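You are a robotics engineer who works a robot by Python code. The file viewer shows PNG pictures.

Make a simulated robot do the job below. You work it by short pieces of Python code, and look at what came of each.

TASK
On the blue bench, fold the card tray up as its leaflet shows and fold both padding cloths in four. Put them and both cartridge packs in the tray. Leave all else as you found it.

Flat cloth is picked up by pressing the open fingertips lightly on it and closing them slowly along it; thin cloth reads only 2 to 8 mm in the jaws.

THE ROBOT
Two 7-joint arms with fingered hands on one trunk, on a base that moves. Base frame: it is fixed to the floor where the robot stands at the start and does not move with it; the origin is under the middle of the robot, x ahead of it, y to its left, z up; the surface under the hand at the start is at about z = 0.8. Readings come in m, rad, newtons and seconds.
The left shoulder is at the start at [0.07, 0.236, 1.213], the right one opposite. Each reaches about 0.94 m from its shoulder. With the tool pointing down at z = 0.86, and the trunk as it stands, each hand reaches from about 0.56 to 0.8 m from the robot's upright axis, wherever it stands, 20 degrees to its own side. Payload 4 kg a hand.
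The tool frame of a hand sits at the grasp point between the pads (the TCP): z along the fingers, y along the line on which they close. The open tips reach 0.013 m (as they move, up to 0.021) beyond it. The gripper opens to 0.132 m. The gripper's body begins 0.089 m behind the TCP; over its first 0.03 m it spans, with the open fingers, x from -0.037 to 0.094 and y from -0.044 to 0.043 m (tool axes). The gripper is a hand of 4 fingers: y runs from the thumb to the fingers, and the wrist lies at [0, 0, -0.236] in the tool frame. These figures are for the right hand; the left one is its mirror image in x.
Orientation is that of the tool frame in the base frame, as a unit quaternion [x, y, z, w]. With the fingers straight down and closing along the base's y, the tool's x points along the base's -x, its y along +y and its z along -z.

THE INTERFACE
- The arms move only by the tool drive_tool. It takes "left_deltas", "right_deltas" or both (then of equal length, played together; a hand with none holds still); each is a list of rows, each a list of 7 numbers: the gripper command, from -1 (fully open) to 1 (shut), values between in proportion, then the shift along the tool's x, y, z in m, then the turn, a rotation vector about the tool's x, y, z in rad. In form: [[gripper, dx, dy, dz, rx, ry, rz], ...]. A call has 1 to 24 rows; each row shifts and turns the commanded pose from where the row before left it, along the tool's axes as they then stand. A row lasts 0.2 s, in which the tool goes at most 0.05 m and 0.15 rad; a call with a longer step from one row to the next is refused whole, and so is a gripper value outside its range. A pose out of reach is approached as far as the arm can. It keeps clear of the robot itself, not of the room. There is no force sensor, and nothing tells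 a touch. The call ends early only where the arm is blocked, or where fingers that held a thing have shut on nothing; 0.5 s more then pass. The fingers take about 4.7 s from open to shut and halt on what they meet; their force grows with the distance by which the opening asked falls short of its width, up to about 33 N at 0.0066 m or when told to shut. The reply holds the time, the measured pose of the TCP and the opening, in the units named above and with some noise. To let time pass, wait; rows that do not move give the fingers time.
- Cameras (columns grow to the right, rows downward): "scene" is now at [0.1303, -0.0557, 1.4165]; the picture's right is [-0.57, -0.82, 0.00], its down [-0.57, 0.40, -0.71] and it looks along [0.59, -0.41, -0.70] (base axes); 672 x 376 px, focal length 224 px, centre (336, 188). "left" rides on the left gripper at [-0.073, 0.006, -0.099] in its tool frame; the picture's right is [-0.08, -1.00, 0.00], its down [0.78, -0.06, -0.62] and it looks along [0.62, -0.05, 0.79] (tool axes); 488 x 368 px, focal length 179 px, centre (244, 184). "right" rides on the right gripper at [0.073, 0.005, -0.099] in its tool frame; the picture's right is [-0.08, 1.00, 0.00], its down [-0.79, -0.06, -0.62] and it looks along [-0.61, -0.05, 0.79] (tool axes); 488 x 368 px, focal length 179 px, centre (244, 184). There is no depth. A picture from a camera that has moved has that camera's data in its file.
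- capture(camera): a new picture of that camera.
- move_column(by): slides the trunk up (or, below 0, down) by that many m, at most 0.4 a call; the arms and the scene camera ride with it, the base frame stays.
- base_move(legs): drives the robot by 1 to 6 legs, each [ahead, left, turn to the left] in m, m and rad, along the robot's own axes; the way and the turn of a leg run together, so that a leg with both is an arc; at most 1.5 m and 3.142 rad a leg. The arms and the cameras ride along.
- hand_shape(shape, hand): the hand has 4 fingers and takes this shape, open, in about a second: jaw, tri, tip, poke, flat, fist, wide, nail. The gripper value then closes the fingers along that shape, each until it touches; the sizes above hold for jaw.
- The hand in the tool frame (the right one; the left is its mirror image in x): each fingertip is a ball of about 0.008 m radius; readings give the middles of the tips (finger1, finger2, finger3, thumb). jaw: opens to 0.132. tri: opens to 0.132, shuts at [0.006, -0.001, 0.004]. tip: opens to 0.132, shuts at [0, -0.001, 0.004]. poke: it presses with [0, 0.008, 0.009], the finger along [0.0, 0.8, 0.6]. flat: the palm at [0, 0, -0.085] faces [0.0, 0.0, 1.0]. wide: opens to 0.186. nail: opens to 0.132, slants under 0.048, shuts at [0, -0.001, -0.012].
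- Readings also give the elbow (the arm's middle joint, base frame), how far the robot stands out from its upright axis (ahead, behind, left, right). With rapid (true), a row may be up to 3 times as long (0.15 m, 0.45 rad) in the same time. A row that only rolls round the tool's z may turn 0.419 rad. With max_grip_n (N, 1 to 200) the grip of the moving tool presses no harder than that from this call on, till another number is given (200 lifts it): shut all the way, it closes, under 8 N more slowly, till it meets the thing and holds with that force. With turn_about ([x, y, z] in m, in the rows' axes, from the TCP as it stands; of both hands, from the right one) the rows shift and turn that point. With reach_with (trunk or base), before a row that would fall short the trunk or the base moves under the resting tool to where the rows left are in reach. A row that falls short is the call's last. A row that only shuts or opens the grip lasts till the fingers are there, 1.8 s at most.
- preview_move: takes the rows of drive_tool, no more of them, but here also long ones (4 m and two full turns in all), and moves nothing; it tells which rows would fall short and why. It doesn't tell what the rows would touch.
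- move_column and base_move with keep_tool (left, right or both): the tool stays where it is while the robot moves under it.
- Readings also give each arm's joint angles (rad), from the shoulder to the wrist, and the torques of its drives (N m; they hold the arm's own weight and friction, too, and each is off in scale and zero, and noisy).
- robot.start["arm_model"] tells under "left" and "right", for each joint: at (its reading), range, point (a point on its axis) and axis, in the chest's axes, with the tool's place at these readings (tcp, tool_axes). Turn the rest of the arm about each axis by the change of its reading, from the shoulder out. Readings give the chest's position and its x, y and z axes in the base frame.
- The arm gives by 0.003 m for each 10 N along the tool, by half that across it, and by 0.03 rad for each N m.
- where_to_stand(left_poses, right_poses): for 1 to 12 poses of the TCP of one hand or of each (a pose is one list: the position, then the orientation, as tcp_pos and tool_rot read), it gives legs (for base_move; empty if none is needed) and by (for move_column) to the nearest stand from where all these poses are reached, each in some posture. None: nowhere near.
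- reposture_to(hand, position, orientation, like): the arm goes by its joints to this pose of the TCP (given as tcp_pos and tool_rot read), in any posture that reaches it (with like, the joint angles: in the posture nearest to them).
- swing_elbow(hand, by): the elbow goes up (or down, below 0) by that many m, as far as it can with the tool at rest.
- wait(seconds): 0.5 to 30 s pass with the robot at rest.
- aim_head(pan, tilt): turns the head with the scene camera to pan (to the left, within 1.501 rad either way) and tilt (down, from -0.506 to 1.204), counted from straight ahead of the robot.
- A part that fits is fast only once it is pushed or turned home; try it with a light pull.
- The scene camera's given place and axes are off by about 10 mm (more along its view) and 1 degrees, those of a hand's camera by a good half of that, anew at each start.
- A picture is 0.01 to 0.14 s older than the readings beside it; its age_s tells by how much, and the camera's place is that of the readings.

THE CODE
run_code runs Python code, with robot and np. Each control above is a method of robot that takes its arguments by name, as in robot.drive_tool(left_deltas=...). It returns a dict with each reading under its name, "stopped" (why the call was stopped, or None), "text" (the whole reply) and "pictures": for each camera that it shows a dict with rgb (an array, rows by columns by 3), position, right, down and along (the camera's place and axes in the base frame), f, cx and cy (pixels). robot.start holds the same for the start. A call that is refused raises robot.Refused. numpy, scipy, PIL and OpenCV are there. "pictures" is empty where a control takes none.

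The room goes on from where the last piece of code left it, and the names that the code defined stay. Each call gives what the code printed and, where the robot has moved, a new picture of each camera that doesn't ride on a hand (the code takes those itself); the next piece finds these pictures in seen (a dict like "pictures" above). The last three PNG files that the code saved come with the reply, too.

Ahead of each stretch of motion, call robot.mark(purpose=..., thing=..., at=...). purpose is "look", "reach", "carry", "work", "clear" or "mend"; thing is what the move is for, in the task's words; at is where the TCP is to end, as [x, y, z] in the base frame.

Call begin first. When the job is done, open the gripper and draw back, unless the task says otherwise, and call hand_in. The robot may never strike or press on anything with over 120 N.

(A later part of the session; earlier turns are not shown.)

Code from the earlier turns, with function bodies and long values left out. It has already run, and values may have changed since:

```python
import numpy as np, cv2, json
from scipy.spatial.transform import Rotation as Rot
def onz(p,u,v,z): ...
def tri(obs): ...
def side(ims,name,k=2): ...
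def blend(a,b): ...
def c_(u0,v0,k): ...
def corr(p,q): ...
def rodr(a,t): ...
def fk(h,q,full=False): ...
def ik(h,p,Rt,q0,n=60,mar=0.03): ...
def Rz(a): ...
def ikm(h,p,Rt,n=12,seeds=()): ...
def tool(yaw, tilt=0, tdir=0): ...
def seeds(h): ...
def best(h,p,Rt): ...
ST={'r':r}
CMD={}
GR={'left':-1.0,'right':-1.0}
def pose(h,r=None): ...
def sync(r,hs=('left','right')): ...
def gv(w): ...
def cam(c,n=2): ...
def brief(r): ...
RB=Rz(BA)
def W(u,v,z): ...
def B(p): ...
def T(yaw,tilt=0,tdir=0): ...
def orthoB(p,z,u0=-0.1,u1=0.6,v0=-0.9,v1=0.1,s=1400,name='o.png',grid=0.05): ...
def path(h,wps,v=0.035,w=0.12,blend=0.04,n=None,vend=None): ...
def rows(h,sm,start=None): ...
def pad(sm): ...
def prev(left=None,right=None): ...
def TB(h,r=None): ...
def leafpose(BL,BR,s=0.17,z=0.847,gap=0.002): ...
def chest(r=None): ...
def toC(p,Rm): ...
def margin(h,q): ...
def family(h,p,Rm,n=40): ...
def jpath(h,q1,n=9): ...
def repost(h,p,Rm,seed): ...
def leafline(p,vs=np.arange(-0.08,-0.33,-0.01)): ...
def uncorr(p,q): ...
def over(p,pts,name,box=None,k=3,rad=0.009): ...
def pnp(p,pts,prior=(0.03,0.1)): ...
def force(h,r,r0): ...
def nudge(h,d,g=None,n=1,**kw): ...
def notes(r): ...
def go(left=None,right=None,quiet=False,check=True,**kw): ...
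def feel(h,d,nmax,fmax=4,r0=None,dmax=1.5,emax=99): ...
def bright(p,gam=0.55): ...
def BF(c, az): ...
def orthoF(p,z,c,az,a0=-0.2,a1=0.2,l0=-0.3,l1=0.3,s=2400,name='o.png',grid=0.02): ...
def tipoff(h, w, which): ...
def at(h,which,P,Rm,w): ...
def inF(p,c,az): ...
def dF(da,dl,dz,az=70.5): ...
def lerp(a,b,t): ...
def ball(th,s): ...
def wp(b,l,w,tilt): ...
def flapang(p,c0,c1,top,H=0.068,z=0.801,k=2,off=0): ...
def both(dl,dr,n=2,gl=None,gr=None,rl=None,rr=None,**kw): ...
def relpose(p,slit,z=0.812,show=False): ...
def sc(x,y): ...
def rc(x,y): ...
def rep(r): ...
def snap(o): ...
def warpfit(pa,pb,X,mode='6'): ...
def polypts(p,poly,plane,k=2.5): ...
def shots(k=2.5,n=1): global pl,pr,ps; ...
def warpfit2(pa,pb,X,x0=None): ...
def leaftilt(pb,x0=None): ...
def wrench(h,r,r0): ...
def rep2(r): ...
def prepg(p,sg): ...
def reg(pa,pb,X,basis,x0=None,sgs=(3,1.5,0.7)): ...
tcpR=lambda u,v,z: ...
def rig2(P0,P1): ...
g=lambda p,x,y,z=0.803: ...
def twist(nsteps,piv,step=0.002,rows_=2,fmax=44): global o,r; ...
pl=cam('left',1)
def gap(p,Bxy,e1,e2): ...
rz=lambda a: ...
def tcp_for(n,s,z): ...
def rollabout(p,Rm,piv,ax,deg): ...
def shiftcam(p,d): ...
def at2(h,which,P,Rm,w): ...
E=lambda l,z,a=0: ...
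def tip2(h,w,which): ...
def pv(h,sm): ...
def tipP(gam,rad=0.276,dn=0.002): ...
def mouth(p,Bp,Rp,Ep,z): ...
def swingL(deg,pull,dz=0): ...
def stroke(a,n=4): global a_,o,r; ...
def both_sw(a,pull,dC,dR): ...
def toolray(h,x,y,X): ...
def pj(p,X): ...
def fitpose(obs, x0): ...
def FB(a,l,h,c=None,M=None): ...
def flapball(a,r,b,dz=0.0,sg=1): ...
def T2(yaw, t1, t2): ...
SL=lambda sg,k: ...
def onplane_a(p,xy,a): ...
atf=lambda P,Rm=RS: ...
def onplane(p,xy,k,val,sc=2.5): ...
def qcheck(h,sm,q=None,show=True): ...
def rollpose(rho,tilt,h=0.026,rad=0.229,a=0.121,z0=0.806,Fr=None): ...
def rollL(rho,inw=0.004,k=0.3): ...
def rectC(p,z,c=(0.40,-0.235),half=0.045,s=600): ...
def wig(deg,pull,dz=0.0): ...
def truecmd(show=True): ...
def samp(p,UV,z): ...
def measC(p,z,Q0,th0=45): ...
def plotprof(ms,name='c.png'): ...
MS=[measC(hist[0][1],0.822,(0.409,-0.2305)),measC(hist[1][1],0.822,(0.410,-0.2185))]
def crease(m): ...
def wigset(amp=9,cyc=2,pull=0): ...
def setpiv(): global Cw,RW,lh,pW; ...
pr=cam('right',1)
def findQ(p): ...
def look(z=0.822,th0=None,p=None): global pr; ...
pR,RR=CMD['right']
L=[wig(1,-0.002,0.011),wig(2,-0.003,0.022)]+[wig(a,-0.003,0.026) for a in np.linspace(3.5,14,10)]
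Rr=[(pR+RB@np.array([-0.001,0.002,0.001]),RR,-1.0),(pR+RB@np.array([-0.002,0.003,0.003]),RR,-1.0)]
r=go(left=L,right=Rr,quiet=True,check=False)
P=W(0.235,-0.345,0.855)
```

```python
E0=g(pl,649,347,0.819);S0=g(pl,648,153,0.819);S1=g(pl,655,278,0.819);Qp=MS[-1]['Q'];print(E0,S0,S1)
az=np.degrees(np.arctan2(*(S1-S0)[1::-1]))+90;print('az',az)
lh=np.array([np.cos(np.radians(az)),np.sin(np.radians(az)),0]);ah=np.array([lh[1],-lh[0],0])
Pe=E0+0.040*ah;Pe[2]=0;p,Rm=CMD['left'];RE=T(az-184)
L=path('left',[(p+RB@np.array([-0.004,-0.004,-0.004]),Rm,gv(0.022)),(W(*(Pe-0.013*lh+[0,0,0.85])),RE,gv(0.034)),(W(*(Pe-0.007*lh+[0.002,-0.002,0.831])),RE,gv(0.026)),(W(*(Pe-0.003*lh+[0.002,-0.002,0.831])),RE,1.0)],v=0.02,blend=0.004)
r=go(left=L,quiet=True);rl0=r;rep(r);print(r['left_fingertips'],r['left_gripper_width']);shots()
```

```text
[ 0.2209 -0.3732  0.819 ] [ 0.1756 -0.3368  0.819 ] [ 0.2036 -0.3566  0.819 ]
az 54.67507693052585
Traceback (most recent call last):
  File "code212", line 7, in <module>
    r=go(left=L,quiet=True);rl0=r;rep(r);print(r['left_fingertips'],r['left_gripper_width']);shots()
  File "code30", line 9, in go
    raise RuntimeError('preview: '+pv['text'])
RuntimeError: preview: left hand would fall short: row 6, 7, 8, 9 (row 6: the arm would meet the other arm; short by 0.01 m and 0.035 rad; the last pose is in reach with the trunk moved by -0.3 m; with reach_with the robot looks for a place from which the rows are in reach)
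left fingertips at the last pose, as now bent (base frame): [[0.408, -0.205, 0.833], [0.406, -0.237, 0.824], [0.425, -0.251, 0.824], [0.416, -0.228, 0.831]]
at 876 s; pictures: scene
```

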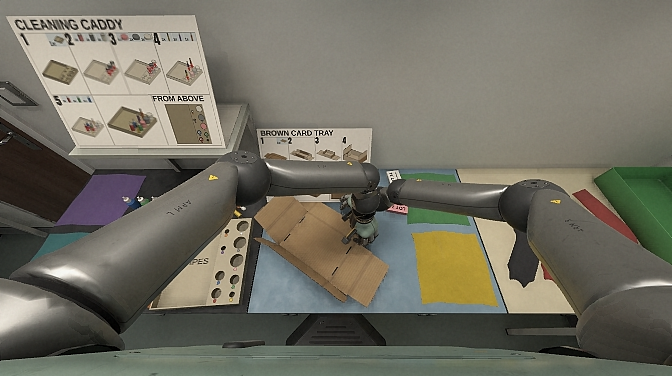

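```python
setpiv();pR,RR=CMD['right'];n=22
L=[]
for i,a in enumerate(np.linspace(0.8,19,n)):
    s=wig(-a,0.0,-0.010*min(1,(i+1)/4));f=(i+1)/n;L.append((s[0]+RB@np.array([0.012,-0.004,0])*f,Rot.from_rotvec([0,0,np.radians(2*f)]).as_matrix()@s[1],1.0))
Rr=[(pR+RB@np.array([0.004*min(1,(i+1)/4),-0.012*(i+1)/n,-0.003*min(1,(i+1)/4)]),RR,-1.0) for i in range(n)]
r=go(left=L,right=Rr,quiet=True,check=False);rep(r)
m=look(0.807,50);shots()
ps=cam('scene',1);orthoB(ps,0.806,-0.1,0.62,-0.65,0.2,1300,'o.png',0.05)
```

```text
l at [ 0.2071 -0.3314  0.8647] err [ 2.1 -4.3 -1. ] F [ 4.  -8.2 -5.5] tip 18.7 | r at [ 0.3732 -0.3477  0.8313] err [-12.9   8.5   3.9] F [-21.1   8.6  15. ] tip 3.5 |  None
Q [ 0.4089 -0.2182] th 45.7 div 36.3 QC 9.8 d 7.0 c0 43.1
at 884 s; pictures: scene, r.png, l.png, o.png
```

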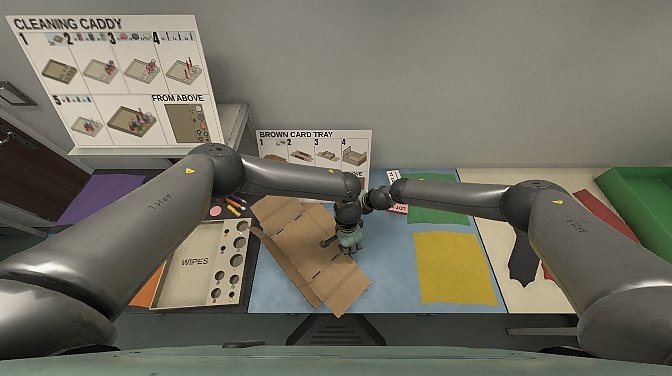

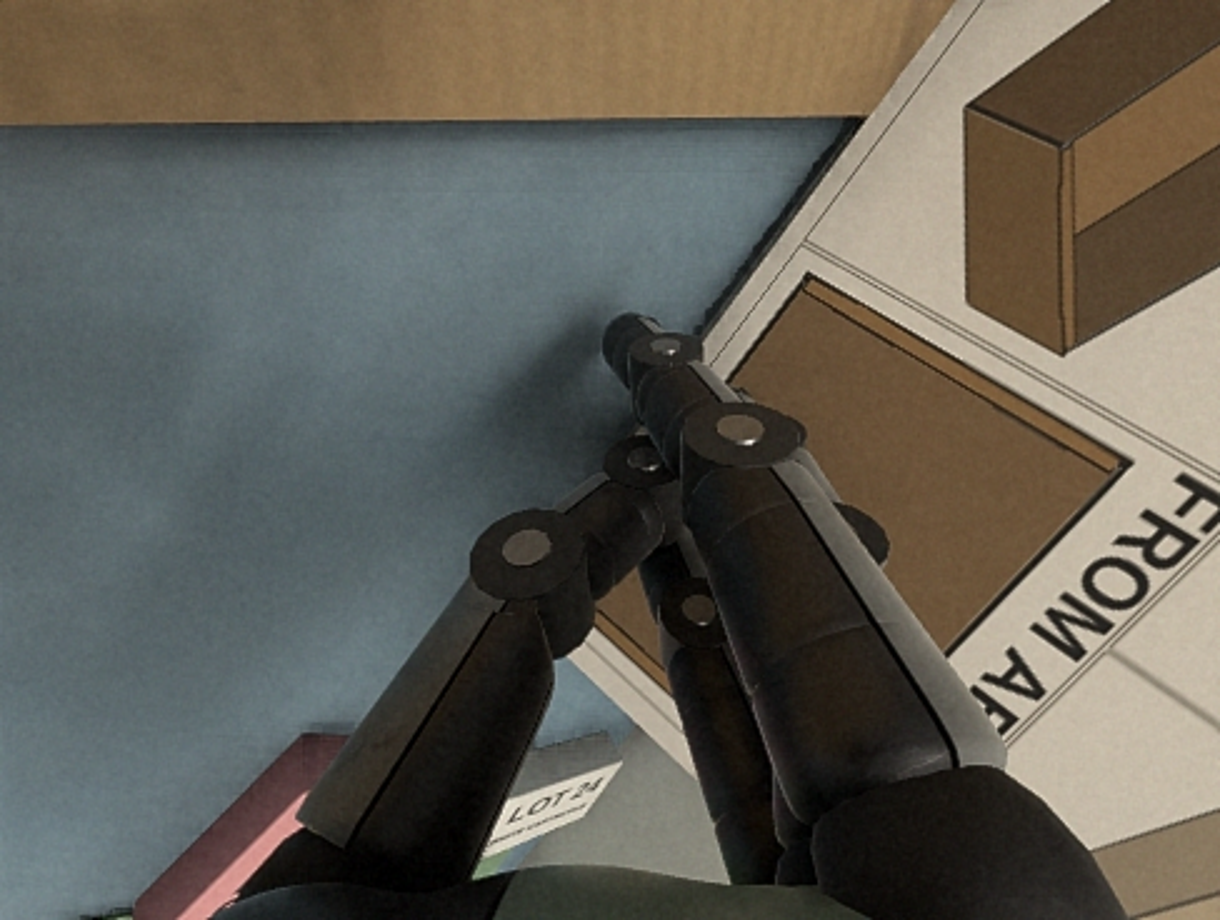

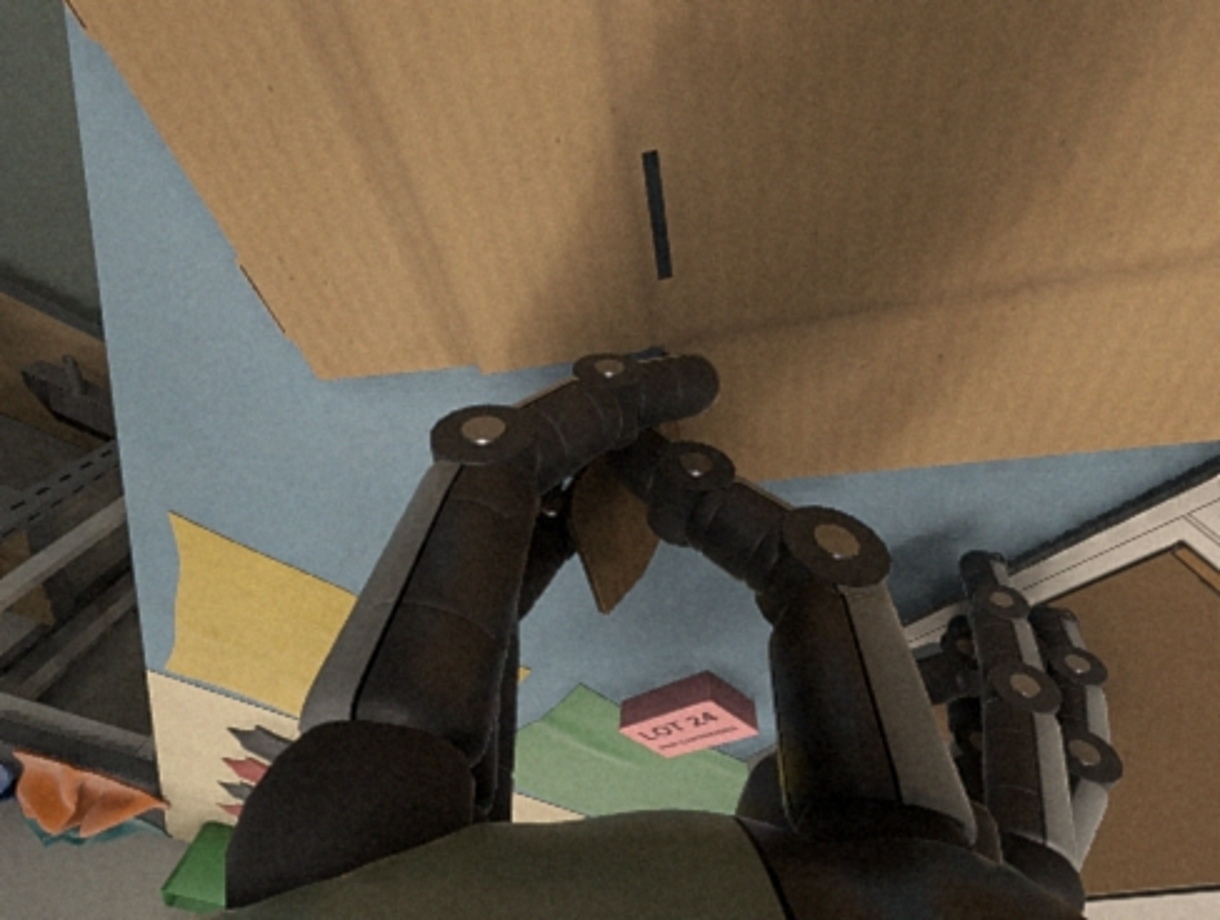

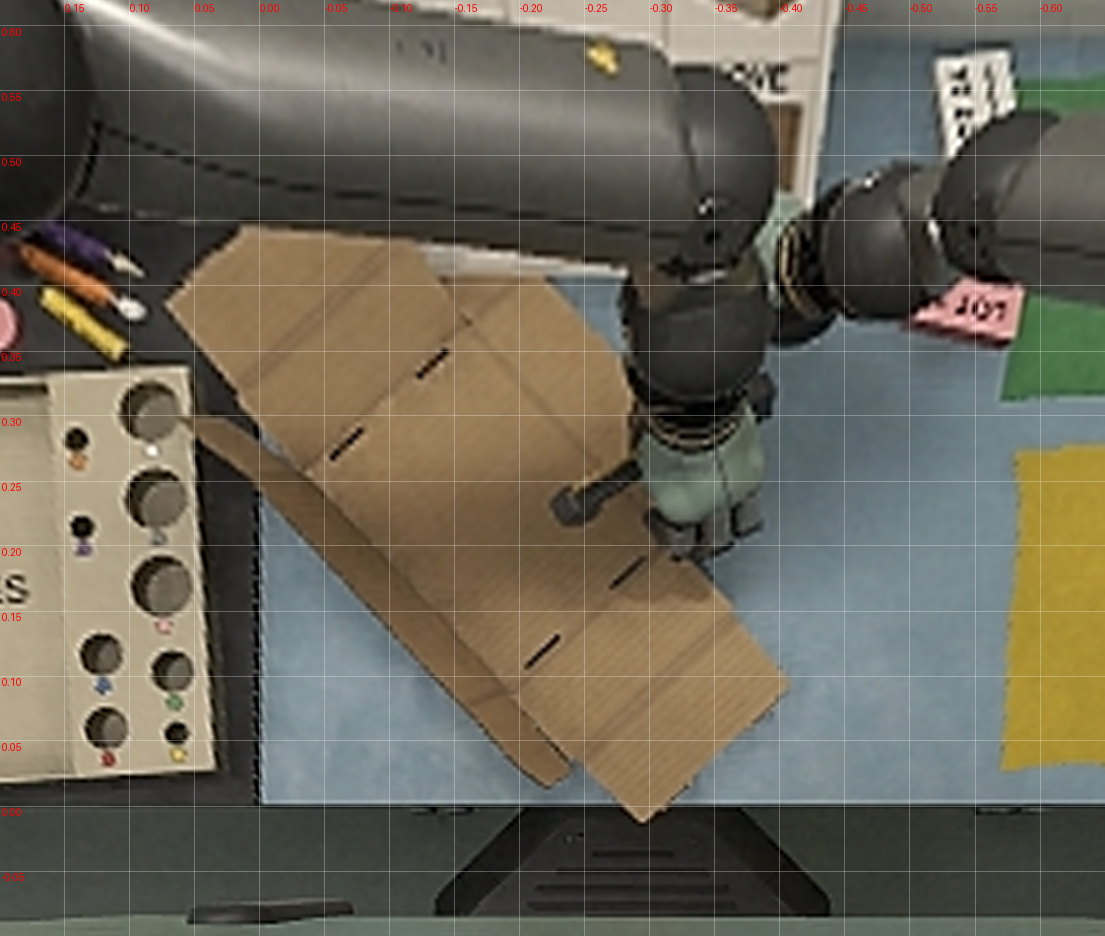

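```python
az=42.;lh=np.array([np.cos(np.radians(az)),np.sin(np.radians(az)),0]);ah=np.array([lh[1],-lh[0],0])
Ec=np.array([0.2285,-0.3445,0.853])+0.007*ah
RG=T(az-180-2,55,az-2)
pre=W(*Ec)-RG[:,2]*0.075-RG[:,1]*0.028
p,Rm=CMD['left']
L=path('left',[(p+[0,0,0.006],Rm,gv(0.024)),(p+RB@np.array([-0.012,-0.02,0.06]),T(az-182,18,az),gv(0.05)),(pre,RG,gv(0.085))],v=0.03,w=0.09,blend=0.02)
qcheck('left',L)
Rp=path('right',[atf(W(0.396,-0.345,0.832)),atf(W(0.455,-0.335,0.917)),atf(W(0.474,-0.335,0.928))],v=0.03,blend=0.008)
Rp=[(CMD['right'][0],CMD['right'][1],-1.0)]*(len(L)-4)+Rp
robot.mark(purpose='mend',thing='card tray blank: grip the caught wall across its thickness',at=list(map(float,pre)))
r=go(left=L,right=Rp);rl0=r;rep(r);shots()
```

```text
maxerr 0.0748 at 15, min margin 0.03, qend [ 0.53 -0.29 -1.57  1.03 -0.67 -1.98 -0.33]
Traceback (most recent call last):
  File "code214", line 12, in <module>
    r=go(left=L,right=Rp);rl0=r;rep(r);shots()
  File "code30", line 9, in go
    raise RuntimeError('preview: '+pv['text'])
RuntimeError: preview: left hand would fall short: row 13, 14, 15, 16, 17, 18 (row 13: joint 2, 5 at its end (1 is at the shoulder); short by 0.004 m and 0.087 rad; no clear posture reaches the last pose from here; it does with the base -0.071 m ahead and -0.071 to the left; it does with the tool turned by [-0.122, -0.07, -0.209] rad about the base axes; with reach_with the robot looks for a place from which the rows are in reach)
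left fingertips at the last pose, as now bent (base frame): [[0.357, -0.176, 0.929], [0.364, -0.199, 0.904], [0.378, -0.218, 0.91], [0.364, -0.199, 0.92]]
right fingertips at the last pose, as now bent (base frame): [[0.616, -0.165, 0.927], [0.647, -0.171, 0.939], [0.642, -0.203, 0.929], [0.634, -0.181, 0.952]]
at 884 s; pictures: scene
```

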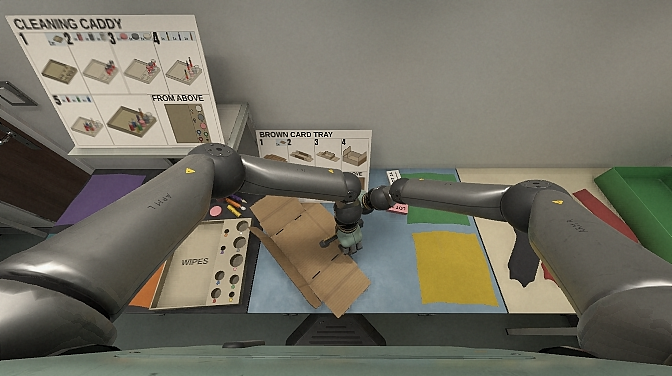

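```python
q0=np.array([0.6,-0.19,-1.74,1.0,-0.24,-1.7,-0.67])
Cc=W(0.416,-0.212,0.835)
def best(h,p,Rm,sh=(0,0,0),seeds_=None):
    p=p-RB@np.array(sh,float);o=[]
    for q in seeds_:
        q,e=ik(h,*toC(p,Rm),q,mar=0.1);o.append((e,q))
    return min(o,key=lambda t:t[0])
for sh in [(0,0,0),(0,-0.08,0),(0,-0.15,0)]:
  for zaz in (40,30,20):
    s=''
    for tl in (45,55):
        Rm=T(zaz-180,tl,zaz);es=[]
        for p in [W(*Ec)-Rm[:,2]*0.06-Rm[:,1]*0.028,W(*Ec),W(*Ec)+[0,0,0.05]]:
            es.append(best('left',p,Rm,sh,[q0])[0])
        for a in (-7,7):
            S=Rot.from_rotvec([0,0,np.radians(a)]).as_matrix();es.append(best('left',Cc+S@(W(*Ec)+[0,0,0.04]-Cc),S@Rm,sh,[q0])[0])
        s+=' tilt %d '%tl+str(np.round(np.array(es)*1000).astype(int))
    print(sh,zaz,s)
```

```text
(0, 0, 0) 40  tilt 45 [0 0 0 0 0] tilt 55 [ 3  0  0  0 10]
(0, 0, 0) 30  tilt 45 [0 0 0 0 0] tilt 55 [0 0 0 0 0]
(0, 0, 0) 20  tilt 45 [0 0 0 0 0] tilt 55 [0 0 0 0 0]
(0, -0.08, 0) 40  tilt 45 [0 0 0 0 0] tilt 55 [17  0  2  0  0]
(0, -0.08, 0) 30  tilt 45 [0 0 0 0 0] tilt 55 [2 0 0 0 0]
(0, -0.08, 0) 20  tilt 45 [0 0 0 0 0] tilt 55 [0 0 0 0 0]
(0, -0.15, 0) 40  tilt 45 [0 0 0 0 0] tilt 55 [16  0  0  0  0]
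(0, -0.15, 0) 30  tilt 45 [0 0 0 0 0] tilt 55 [0 0 0 0 0]
(0, -0.15, 0) 20  tilt 45 [0 0 0 0 0] tilt 55 [0 0 0 0 0]
at 884 s; pictures: none, as the robot has not moved
```

```python
RG=T(33-180,50,33)
pre=W(*Ec)-RG[:,2]*0.065-RG[:,1]*0.028
L=path('left',[(p0_:=CMD['left'][0]+[0,0,0.006],CMD['left'][1],gv(0.024)),(CMD['left'][0]+RB@np.array([-0.010,-0.015,0.05]),T(-146,16,25),gv(0.045)),(pre,RG,gv(0.08))],v=0.03,w=0.08,blend=0.02)
qcheck('left',L)
Rp=path('right',[atf(W(0.396,-0.345,0.832)),atf(W(0.455,-0.335,0.917)),atf(W(0.474,-0.335,0.928))],v=0.03,blend=0.008)
Rp=[(CMD['right'][0],CMD['right'][1],-1.0)]*(len(L)-4)+Rp
r=go(left=L,right=Rp);rl0=r;rep(r);shots()
```

```text
maxerr 0.0595 at 16, min margin 0.03, qend [ 0.49 -0.24 -1.4   1.11 -1.15 -1.98 -0.07]
Traceback (most recent call last):
  File "code216", line 8, in <module>
    r=go(left=L,right=Rp);rl0=r;rep(r);shots()
  File "code30", line 9, in go
    raise RuntimeError('preview: '+pv['text'])
RuntimeError: preview: left hand would fall short: row 14, 15, 16, 17, 18 (row 14: the arm would meet the robot's body; short by 0.002 m and 0.052 rad; another posture of the arm reaches the last pose; with reach_with the robot looks for a place from which the rows are in reach)
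left fingertips at the last pose, as now bent (base frame): [[0.37, -0.165, 0.925], [0.373, -0.189, 0.901], [0.384, -0.209, 0.907], [0.374, -0.188, 0.917]]
right fingertips at the last pose, as now bent (base frame): [[0.616, -0.165, 0.927], [0.647, -0.171, 0.939], [0.641, -0.204, 0.927], [0.634, -0.181, 0.953]]
at 886 s; pictures: scene
```

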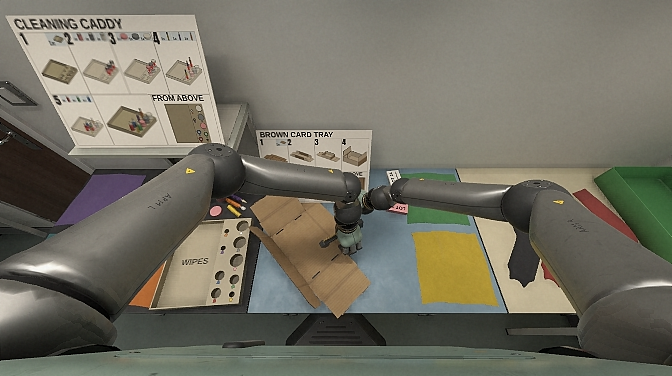

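```python
RP=T(33-180,38,33)
pre=W(*Ec)-RP[:,2]*0.062-RP[:,1]*0.012
L=path('left',[(CMD['left'][0]+[0,0,0.006],CMD['left'][1],gv(0.024)),(CMD['left'][0]+RB@np.array([-0.008,-0.014,0.045]),T(-146,16,25),gv(0.045)),(pre,RP,gv(0.075))],v=0.03,w=0.08,blend=0.02)
sv=CMD['left'],GR['left'];CMD['left']=L[-1][:2];GR['left']=L[-1][2]
L2=path('left',[(W(*Ec)-RG[:,1]*0.015,RG,gv(0.05)),(W(*Ec),RG,1.0),(W(*Ec)+[0,0,0.04],RG,1.0)],v=0.03)
CMD['left'],GR['left']=sv
print(B(pre));print(pv('left',L+L2))
```

```text
[ 0.2091 -0.3653  0.9092]
left hand would fall short: row 11, 12, 13, 14, 15, 16, 19, 21 (row 11: joint 2, 5 at its end (1 is at the shoulder); short by 0.005 m and 0.07 rad; another posture of the arm reaches the last pose; with reach_with the robot looks for a place from which the rows are in reach)
at 888 s; pictures: scene
```

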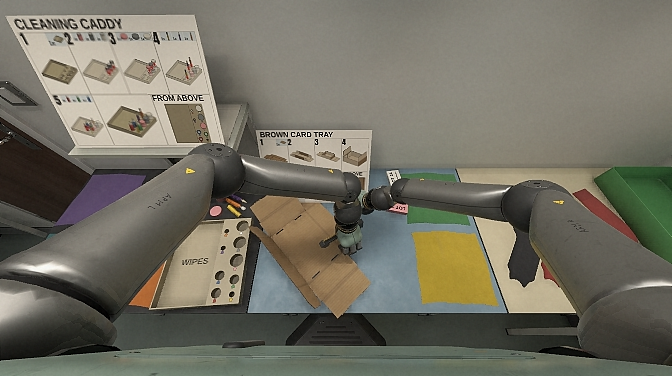

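```python
r=robot.swing_elbow(hand='left',by=-0.12);ST['r']=r;print(np.round(r['left_joint angles'],2),B(np.array(r['left_elbow'])),notes(r));rep(r)
print(pv('left',L+L2))
```

```text
[ 0.75  0.06 -1.26  1.19 -1.42 -0.74 -0.14] [ 0.1165 -0.0574  1.2093] []
l at [ 0.2049 -0.3281  0.8636] err [-0.2 -1.  -2.1] F [ 4.  -4.1 -7.5] tip 18.7 | r at [ 0.3758 -0.3513  0.8326] err [-10.3   4.9   5.2] F [-18.3   3.6  17.3] tip 1.1 |  None
left hand would fall short: row 11, 12, 13, 14, 15, 16, 19, 21 (row 11: joint 2, 5 at its end (1 is at the shoulder); short by 0.005 m and 0.07 rad; another posture of the arm reaches the last pose; with reach_with the robot looks for a place from which the rows are in reach)
at 892 s; pictures: scene
```

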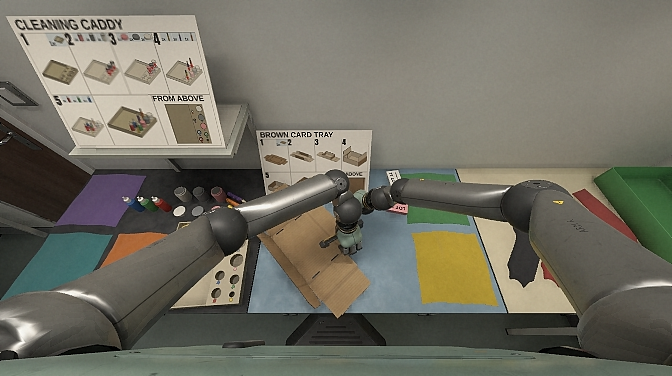

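```python
RG=T(33-180,50,33)
pre=W(*Ec)-RG[:,2]*0.07-RG[:,1]*0.03
up=(CMD['left'][0]+RB@np.array([-0.008,-0.012,0.055]),T(-146,8,-20),gv(0.06))
qa,e=ik('left',*toC(up[0],up[1]),ST['r']['left_joint angles']);print(np.round(qa,2),e)
for sd in ([0.6,-0.19,-1.85,0.99,0.31,-1.7,-1.11],[0.6,-0.19,-1.74,1.0,-0.1,-1.7,-0.8]):
    qb,e=ik('left',*toC(pre,RG),sd,mar=0.08);print(np.round(qb,2),e,B(pre))
    c,M=chest()
    for t in np.linspace(0,1,7):
        p_,R_=fk('left',qa+(qb-qa)*t)[:2];print('  ',np.round(B(c+M@p_),3),np.round(RB.T@M@R_[:,2],2),np.round(RB.T@M@R_[:,1],2))
```

```text
[ 0.9   0.12 -1.5   1.55 -1.44 -0.78  0.35] 3.8207602814283864e-05
[ 0.68 -0.15 -1.92  1.3   0.32 -1.9  -1.14] 5.512321404668004e-06 [ 0.2044 -0.3684  0.921 ]
   [ 0.197 -0.339  0.921] [ 0.13 -0.05 -0.99] [-0.82 -0.56 -0.08]
   [ 0.219 -0.39   0.908] [ 0.31 -0.12 -0.94] [-0.84 -0.51 -0.21]
   [ 0.239 -0.419  0.906] [ 0.48 -0.12 -0.87] [-0.79 -0.48 -0.37]
   [ 0.252 -0.428  0.91 ] [ 0.62 -0.05 -0.79] [-0.71 -0.46 -0.53]
   [ 0.253 -0.419  0.916] [ 0.7   0.08 -0.71] [-0.62 -0.43 -0.65]
   [ 0.237 -0.396  0.921] [ 0.71  0.25 -0.66] [-0.55 -0.39 -0.74]
   [ 0.204 -0.368  0.921] [ 0.64  0.42 -0.64] [-0.54 -0.35 -0.77]
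[ 0.63 -0.13 -1.75  1.31 -0.14 -1.89 -0.82] 0.00016289066623142916 [ 0.2044 -0.3684  0.921 ]
   [ 0.197 -0.339  0.921] [ 0.13 -0.05 -0.99] [-0.82 -0.56 -0.08]
   [ 0.216 -0.378  0.908] [ 0.29 -0.1  -0.95] [-0.83 -0.52 -0.2 ]
   [ 0.232 -0.403  0.904] [ 0.44 -0.09 -0.89] [-0.8  -0.5  -0.34]
   [ 0.242 -0.412  0.905] [ 0.56 -0.02 -0.83] [-0.73 -0.48 -0.49]
   [ 0.242 -0.407  0.909] [ 0.65  0.09 -0.76] [-0.65 -0.45 -0.61]
   [ 0.23  -0.391  0.915] [ 0.68  0.25 -0.69] [-0.58 -0.41 -0.71]
   [ 0.204 -0.368  0.921] [ 0.64  0.42 -0.64] [-0.54 -0.35 -0.77]
at 892 s; pictures: none, as the robot has not moved
```

```python
RP=T(33-180,44,31);pre2=W(0.212,-0.366,0.955)
qb,e=ik('left',*toC(pre2,RP),[0.63,-0.13,-1.75,1.31,-0.05,-1.89,-0.82],mar=0.08);print(np.round(qb,2),e)
p,Rm=CMD['left']
L=path('left',[(p+[0,0,0.006],Rm,gv(0.024)),(W(0.205,-0.335,0.965),T(-146,12,-40),gv(0.075))],v=0.03,w=0.08,blend=0.01)
Rp=path('right',[atf(W(0.396,-0.345,0.832)),atf(W(0.455,-0.335,0.917)),atf(W(0.474,-0.335,0.928))],v=0.03,blend=0.008)
Rp=[(CMD['right'][0],CMD['right'][1],-1.0)]*(len(L)-5)+Rp
r=go(left=L,right=Rp);rl0=r;rep(r);shots()
```

```text
[ 0.63 -0.04 -1.63  1.5  -0.1  -1.91 -0.95] 0.00014795724569250377
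t 899.5 stopped None
left [ 0.378  -0.1568  0.9645] err mm [-0.4 -0.6 -0.5] rot [-0.002  0.004  0.003] w 0.0751 q [ 1.14  0.2  -1.69  1.77 -1.29 -0.61  0.51] tau [12.9, -1.36, 4.28, 5.34, 0.21, -0.2, -0.03]
right [ 0.6141 -0.1923  0.9361] err mm [-0.8 -0.8  0.8] rot [-0.004  0.017 -0.012] w 0.0 q [ 1.17  0.44 -1.72  1.3  -0.64 -0.25  1.49] tau [22.58, 1.99, 8.71, -0.64, 2.01, -0.9, -0.07]
l at [ 0.2047 -0.3356  0.9645] err [-0.3 -0.6 -0.5] F [0. 0. 0.] tip 0.0 | r at [ 0.4434 -0.3323  0.9361] err [-0.6 -0.9  0.8] F [-1.4  0.7 -0.1] tip 2.3 |  None
at 900 s; pictures: scene, r.png, l.png
```

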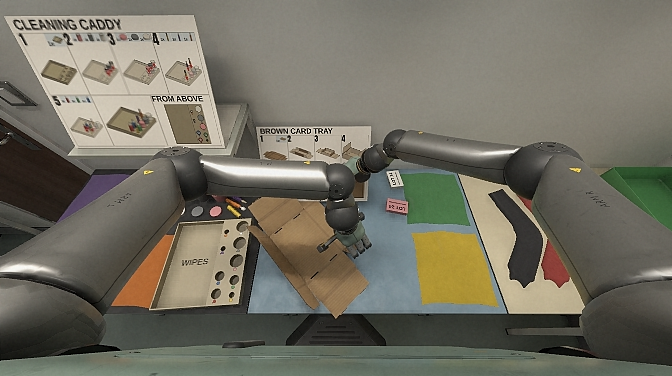

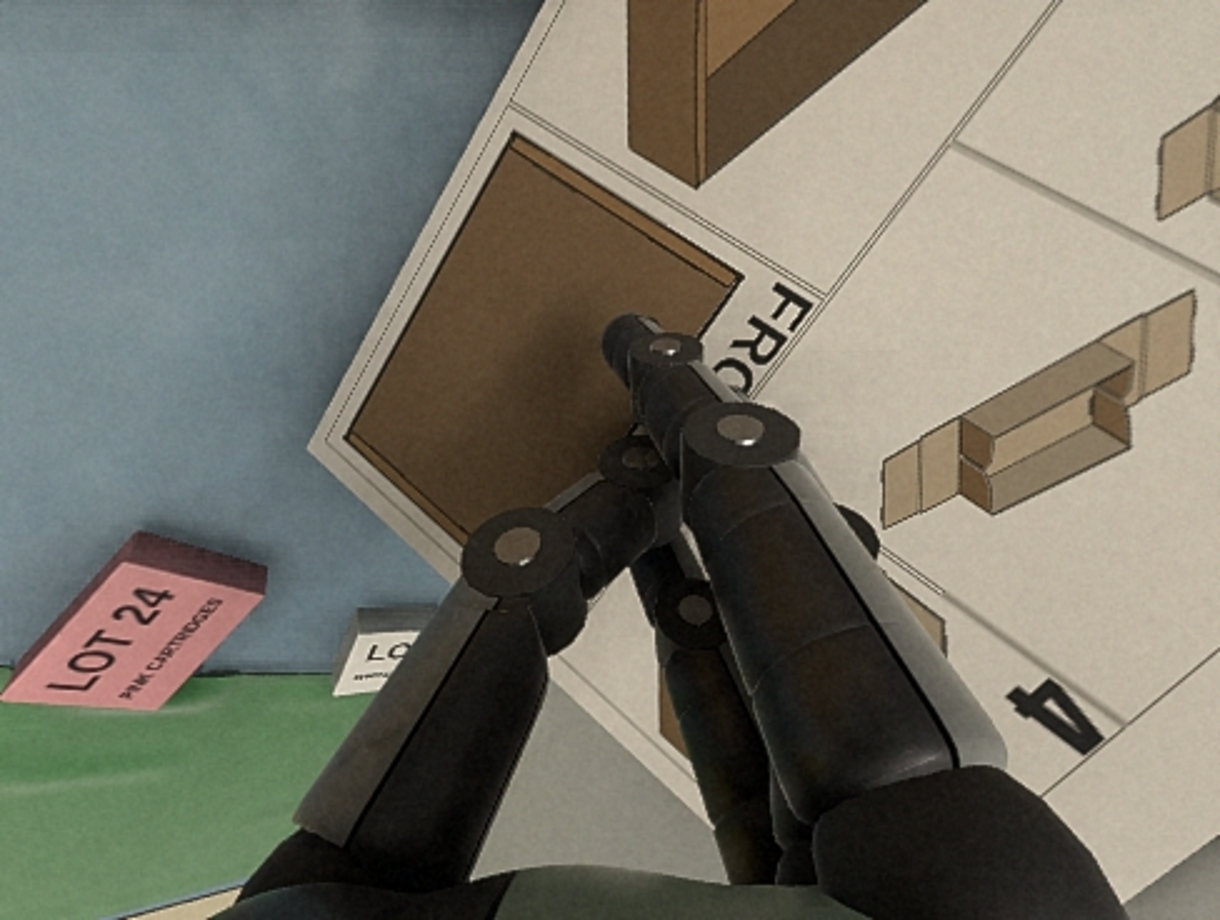

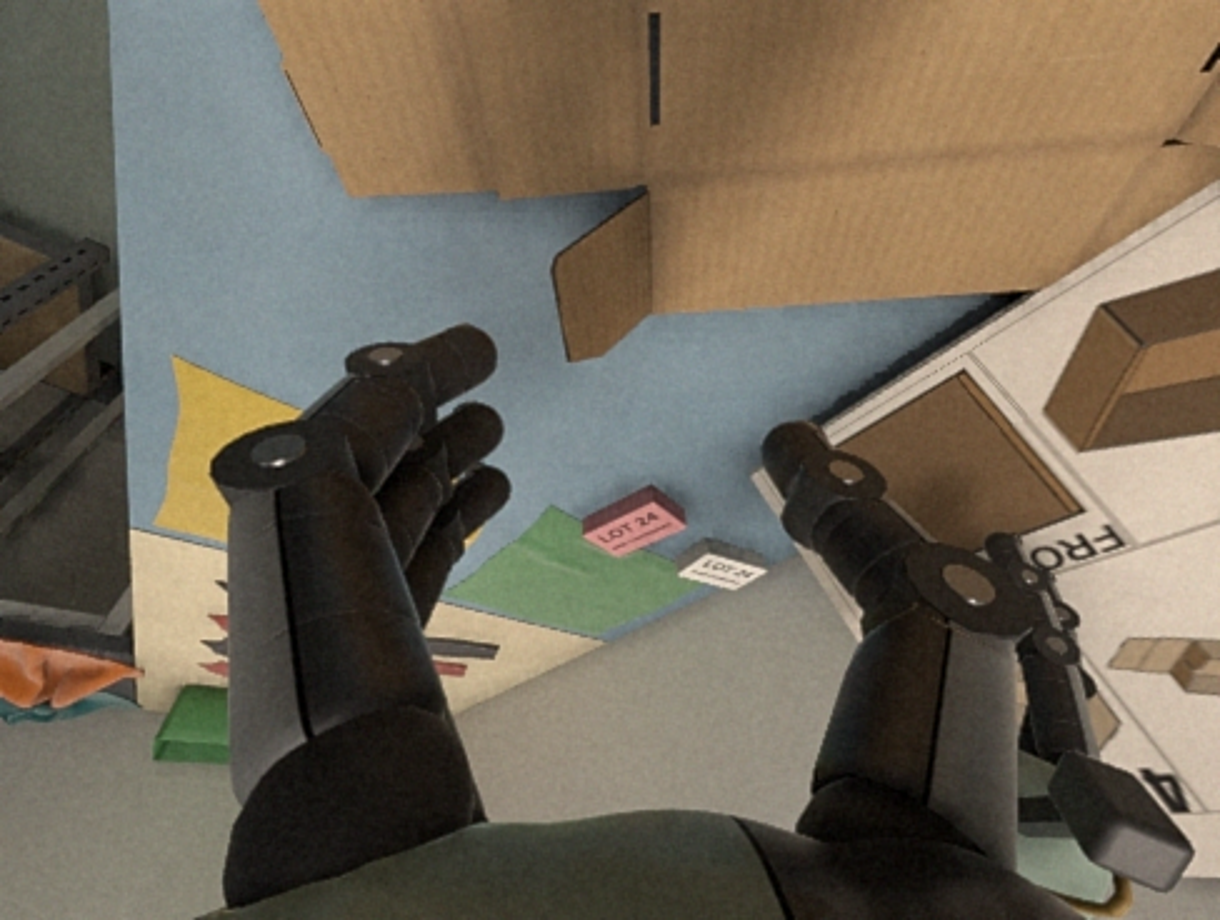

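```python
r00=r
r=feel('right',(0.004,0,0.001),6,fmax=4.5,r0=r00,dmax=9,emax=3)
r=repost('left',pre2,RP,qb);rl0=r;shots()
```

```text
[ 0.448  -0.3314  0.9363] err [-2.   0.   2.8] F [-3.6 -0.7  5.1] tips [[0.0, 0.0, 0.0], [0.0, 0.0, 0.0], [0.6, 2.8, -1.1], [0.0, 0.0, 0.0]] None
[ 0.452  -0.3314  0.9373] err [-3.8 -0.2  3.8] F [-6.4 -1.8  8.8] tips [[0.0, 0.0, 0.0], [0.0, 0.0, 0.0], [0.3, 1.6, 0.1], [0.0, 0.0, 0.0]] None
[ 0.456  -0.3314  0.9383] err [-5.3  0.6  4.5] F [-11.7  -1.2  12.4] tips [[0.0, 0.0, 0.0], [0.0, 0.0, 0.0], [-0.3, 0.8, 0.0], [0.0, 0.0, 0.0]] None
t 908.8 stopped None
left [ 0.3801 -0.1884  0.9554] err mm [0. 0. 0.] rot [0. 0. 0.] w 0.0754 q [ 0.63 -0.03 -1.65  1.51 -0.08 -1.91 -0.96] tau [8.24, -7.27, 2.61, 8.59, 0.31, -0.42, -0.02]
right [ 0.6211 -0.1923  0.9426] err mm [-5.6  1.2  4.3] rot [-0.003  0.014 -0.011] w 0.0 q [ 1.18  0.42 -1.71  1.26 -0.65 -0.23  1.48] tau [23.24, 4.26, 8.31, -5.8, 3.13, -2.72, -0.09]
at 909 s; pictures: scene, r.png, l.png
```

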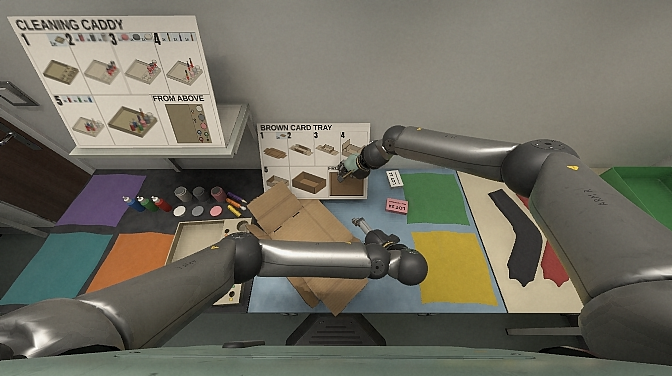

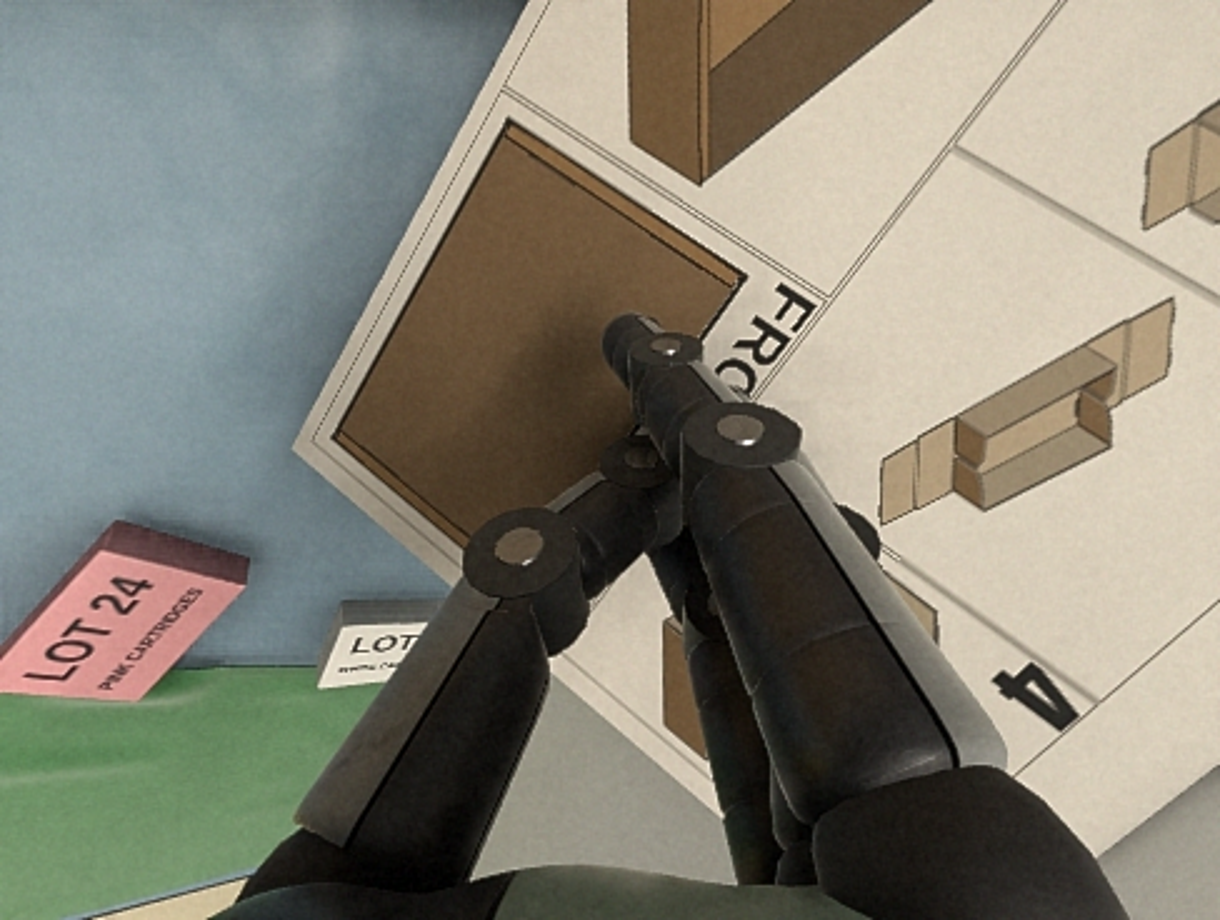

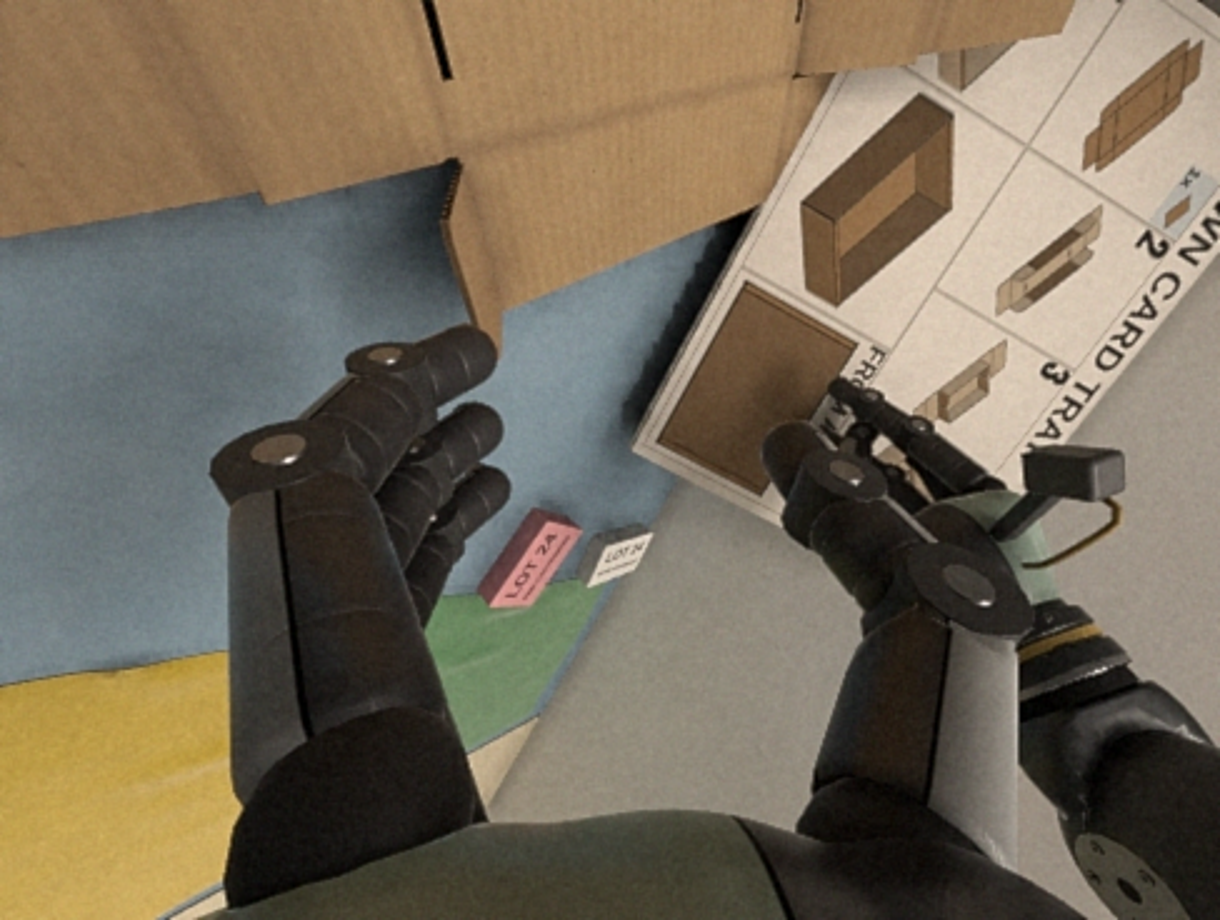

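```python
obs=[(pl,2.5,xy,m) for xy,m in [((457,159),(0.0875,-0.114,0)),((503,312),(0.1535,-0.114,0)),((796,77),(0.0875,0.114,0)),((757,207),(0.1535,0.104,0)),((447,78),(0.0605,-0.109,0)),((797,22),(0.0605,0.109,0)),((267,205),(0.087,-0.184,0))]]
x,Mb=fitpose(obs,[0.23,-0.17,0.84,42,0,-5]);c3=x[:3].copy()
for m in [(0.1535,0.114,0),(0.1535,-0.114,0),(0.0875,-0.114,0),(0.122,-0.114,0)]:print(m,np.round(c3+Mb@np.array(m),3))
print('ear tip',np.round(onplane(pl,(443,222),0,0.098),3))
```

```text
[ 0.2342 -0.1663  0.8237 42.482  -0.6095  2.5818] rms 1.37
(0.1535, 0.114, 0) [ 0.422 -0.203  0.83 ]
(0.1535, -0.114, 0) [ 0.254 -0.356  0.82 ]
(0.0875, -0.114, 0) [ 0.209 -0.308  0.819]
(0.122, -0.114, 0) [ 0.233 -0.333  0.82 ]
ear tip [ 0.098 -0.138  0.028]
at 909 s; pictures: none, as the robot has not moved
```

```python
pl1=pl
RG=T(35-180,48,35)
L=path('left',[(W(0.214,-0.357,0.885),RG,gv(0.07))],v=0.02,w=0.05)
r=go(left=L); rl0=r; shots()
```

```text
t 914.5 stopped None
left [ 0.3842 -0.1788  0.8845] err mm [ 0.5  0.6 -0.5] rot [ 0.007  0.003 -0.001] w 0.0707 q [ 0.61 -0.12 -1.76  1.22 -0.07 -1.8  -0.86] tau [8.07, -8.65, 2.29, 8.02, 0.33, -0.52, -0.03]
right [ 0.621  -0.1922  0.9431] err mm [-5.7  1.3  4.8] rot [-0.007  0.013 -0.009] w 0.0 q [ 1.18  0.42 -1.71  1.26 -0.65 -0.23  1.48] tau [22.51, 4.31, 7.75, -6.16, 2.94, -2.62, -0.06]
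at 915 s; pictures: scene, r.png, l.png
```

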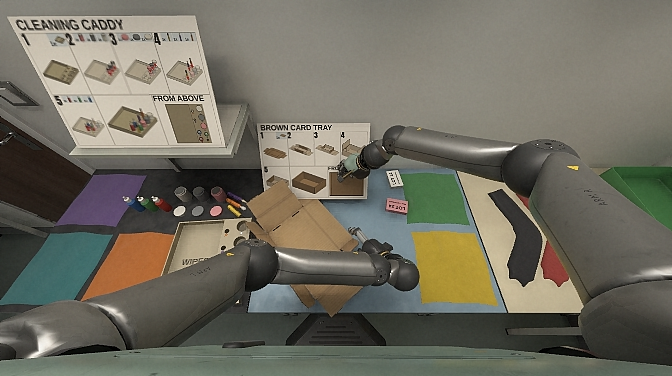

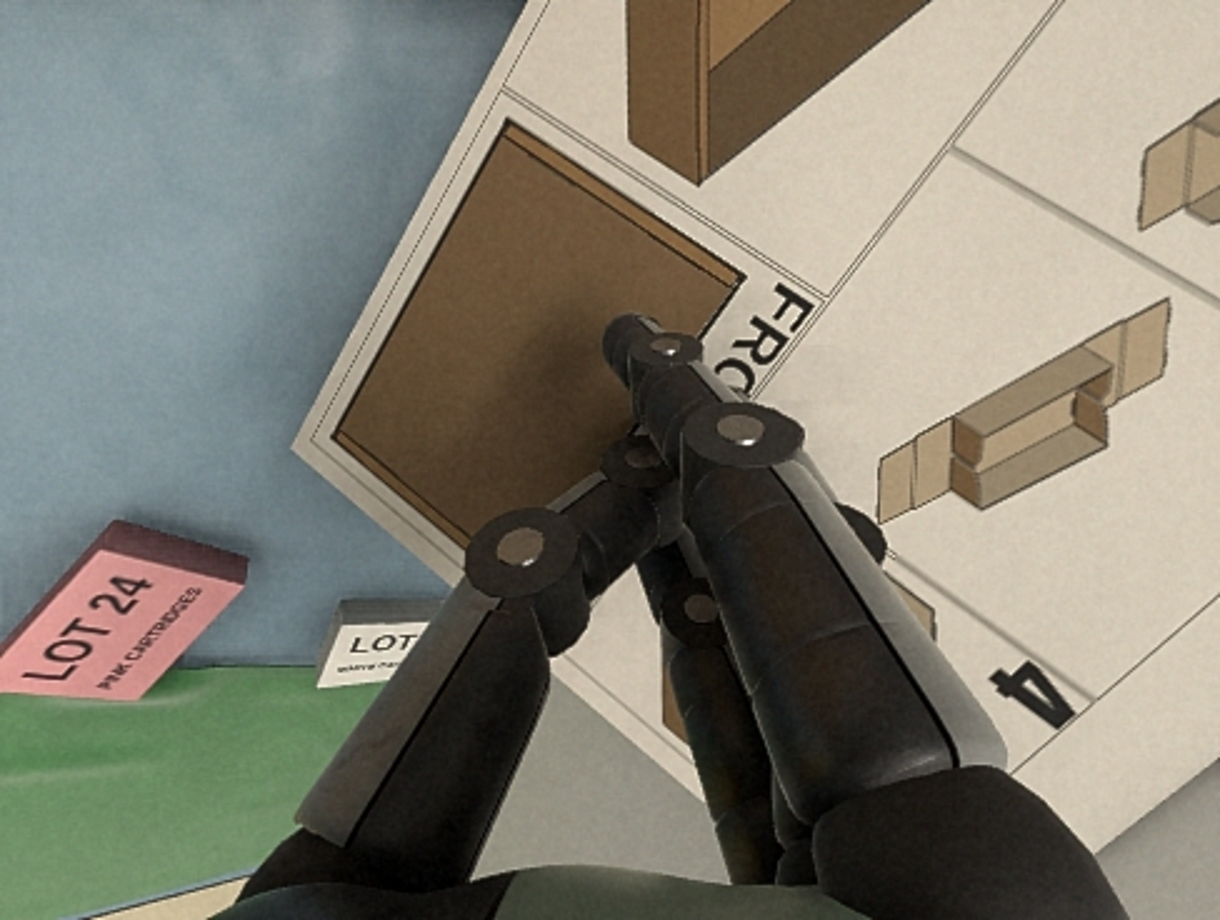

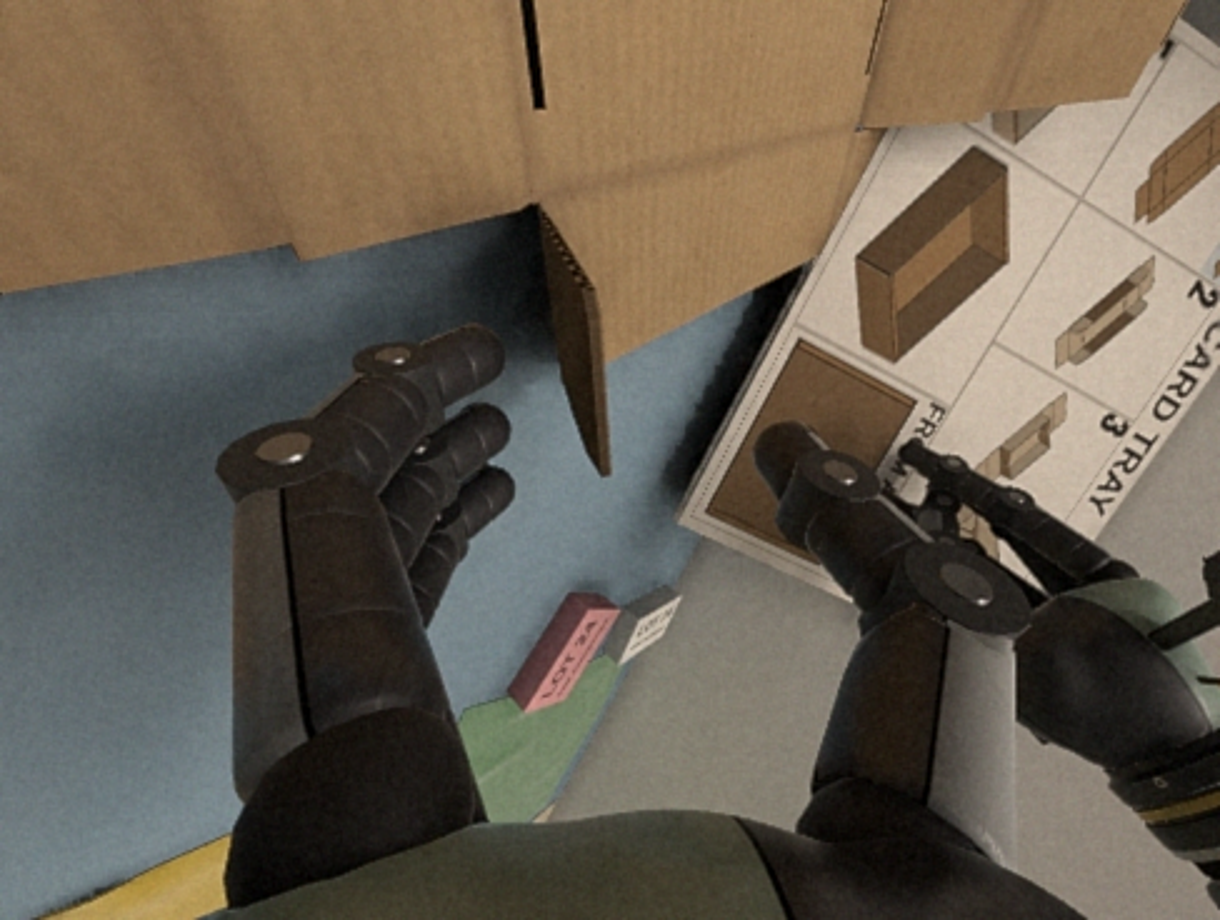

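```python
def tri2(pa,a,pb,b):
    X,res=tri([(pa,a[0]/2.5,a[1]/2.5),(pb,b[0]/2.5,b[1]/2.5)]);return np.round(B(X),4),res
for a,b in [((457,159),(537,204)),((447,78),(539,108)),((267,205),(300,261)),((443,222),(590,290)),((796,77),(861,130)),((757,207),(812,262))]:print(tri2(pl1,a,pl,b))
obs=[(pl,2.5,xy,m) for xy,m in [((537,204),(0.0875,-0.114,0)),((861,130),(0.0875,0.114,0)),((812,262),(0.1535,0.104,0)),((539,108),(0.0605,-0.109,0)),((868,73),(0.0605,0.109,0)),((300,261),(0.087,-0.184,0))]]
x,Mb=fitpose(obs,[0.23,-0.17,0.84,42,0,-5]);c3=x[:3].copy()
for m in [(0.1535,0.114,0),(0.1535,-0.114,0),(0.0875,-0.114,0),(0.122,-0.114,0)]:print(m,np.round(c3+Mb@np.array(m),3))
```

```text
(array([ 0.2072, -0.3036,  0.819 ]), [array([-0.3, -4.3]), array([-0. ,  5.2])])
(array([ 0.1898, -0.2858,  0.8272]), [array([-1.1, -4.6]), array([0.7, 5.7])])
(array([ 0.1628, -0.3525,  0.7878]), [array([ 0.3, -4.9]), array([-0.7,  6.2])])
(array([ 0.1786, -0.3296,  0.8806]), [array([ 0.3, -6.8]), array([-1.4,  9. ])])
(array([ 0.3681, -0.1582,  0.8374]), [array([-0.1,  0.2]), array([ 0.1, -0.2])])
(array([ 0.4013, -0.218 ,  0.8356]), [array([-0. ,  0.1]), array([ 0. , -0.1])])
[ 0.2363 -0.1611  0.8254 40.7274  0.7914  3.8434] rms 1.4
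(0.1535, 0.114, 0) [ 0.423 -0.203  0.831]
(0.1535, -0.114, 0) [ 0.25  -0.352  0.816]
(0.0875, -0.114, 0) [ 0.207 -0.302  0.817]
(0.122, -0.114, 0) [ 0.23  -0.328  0.816]
at 915 s; pictures: none, as the robot has not moved
```

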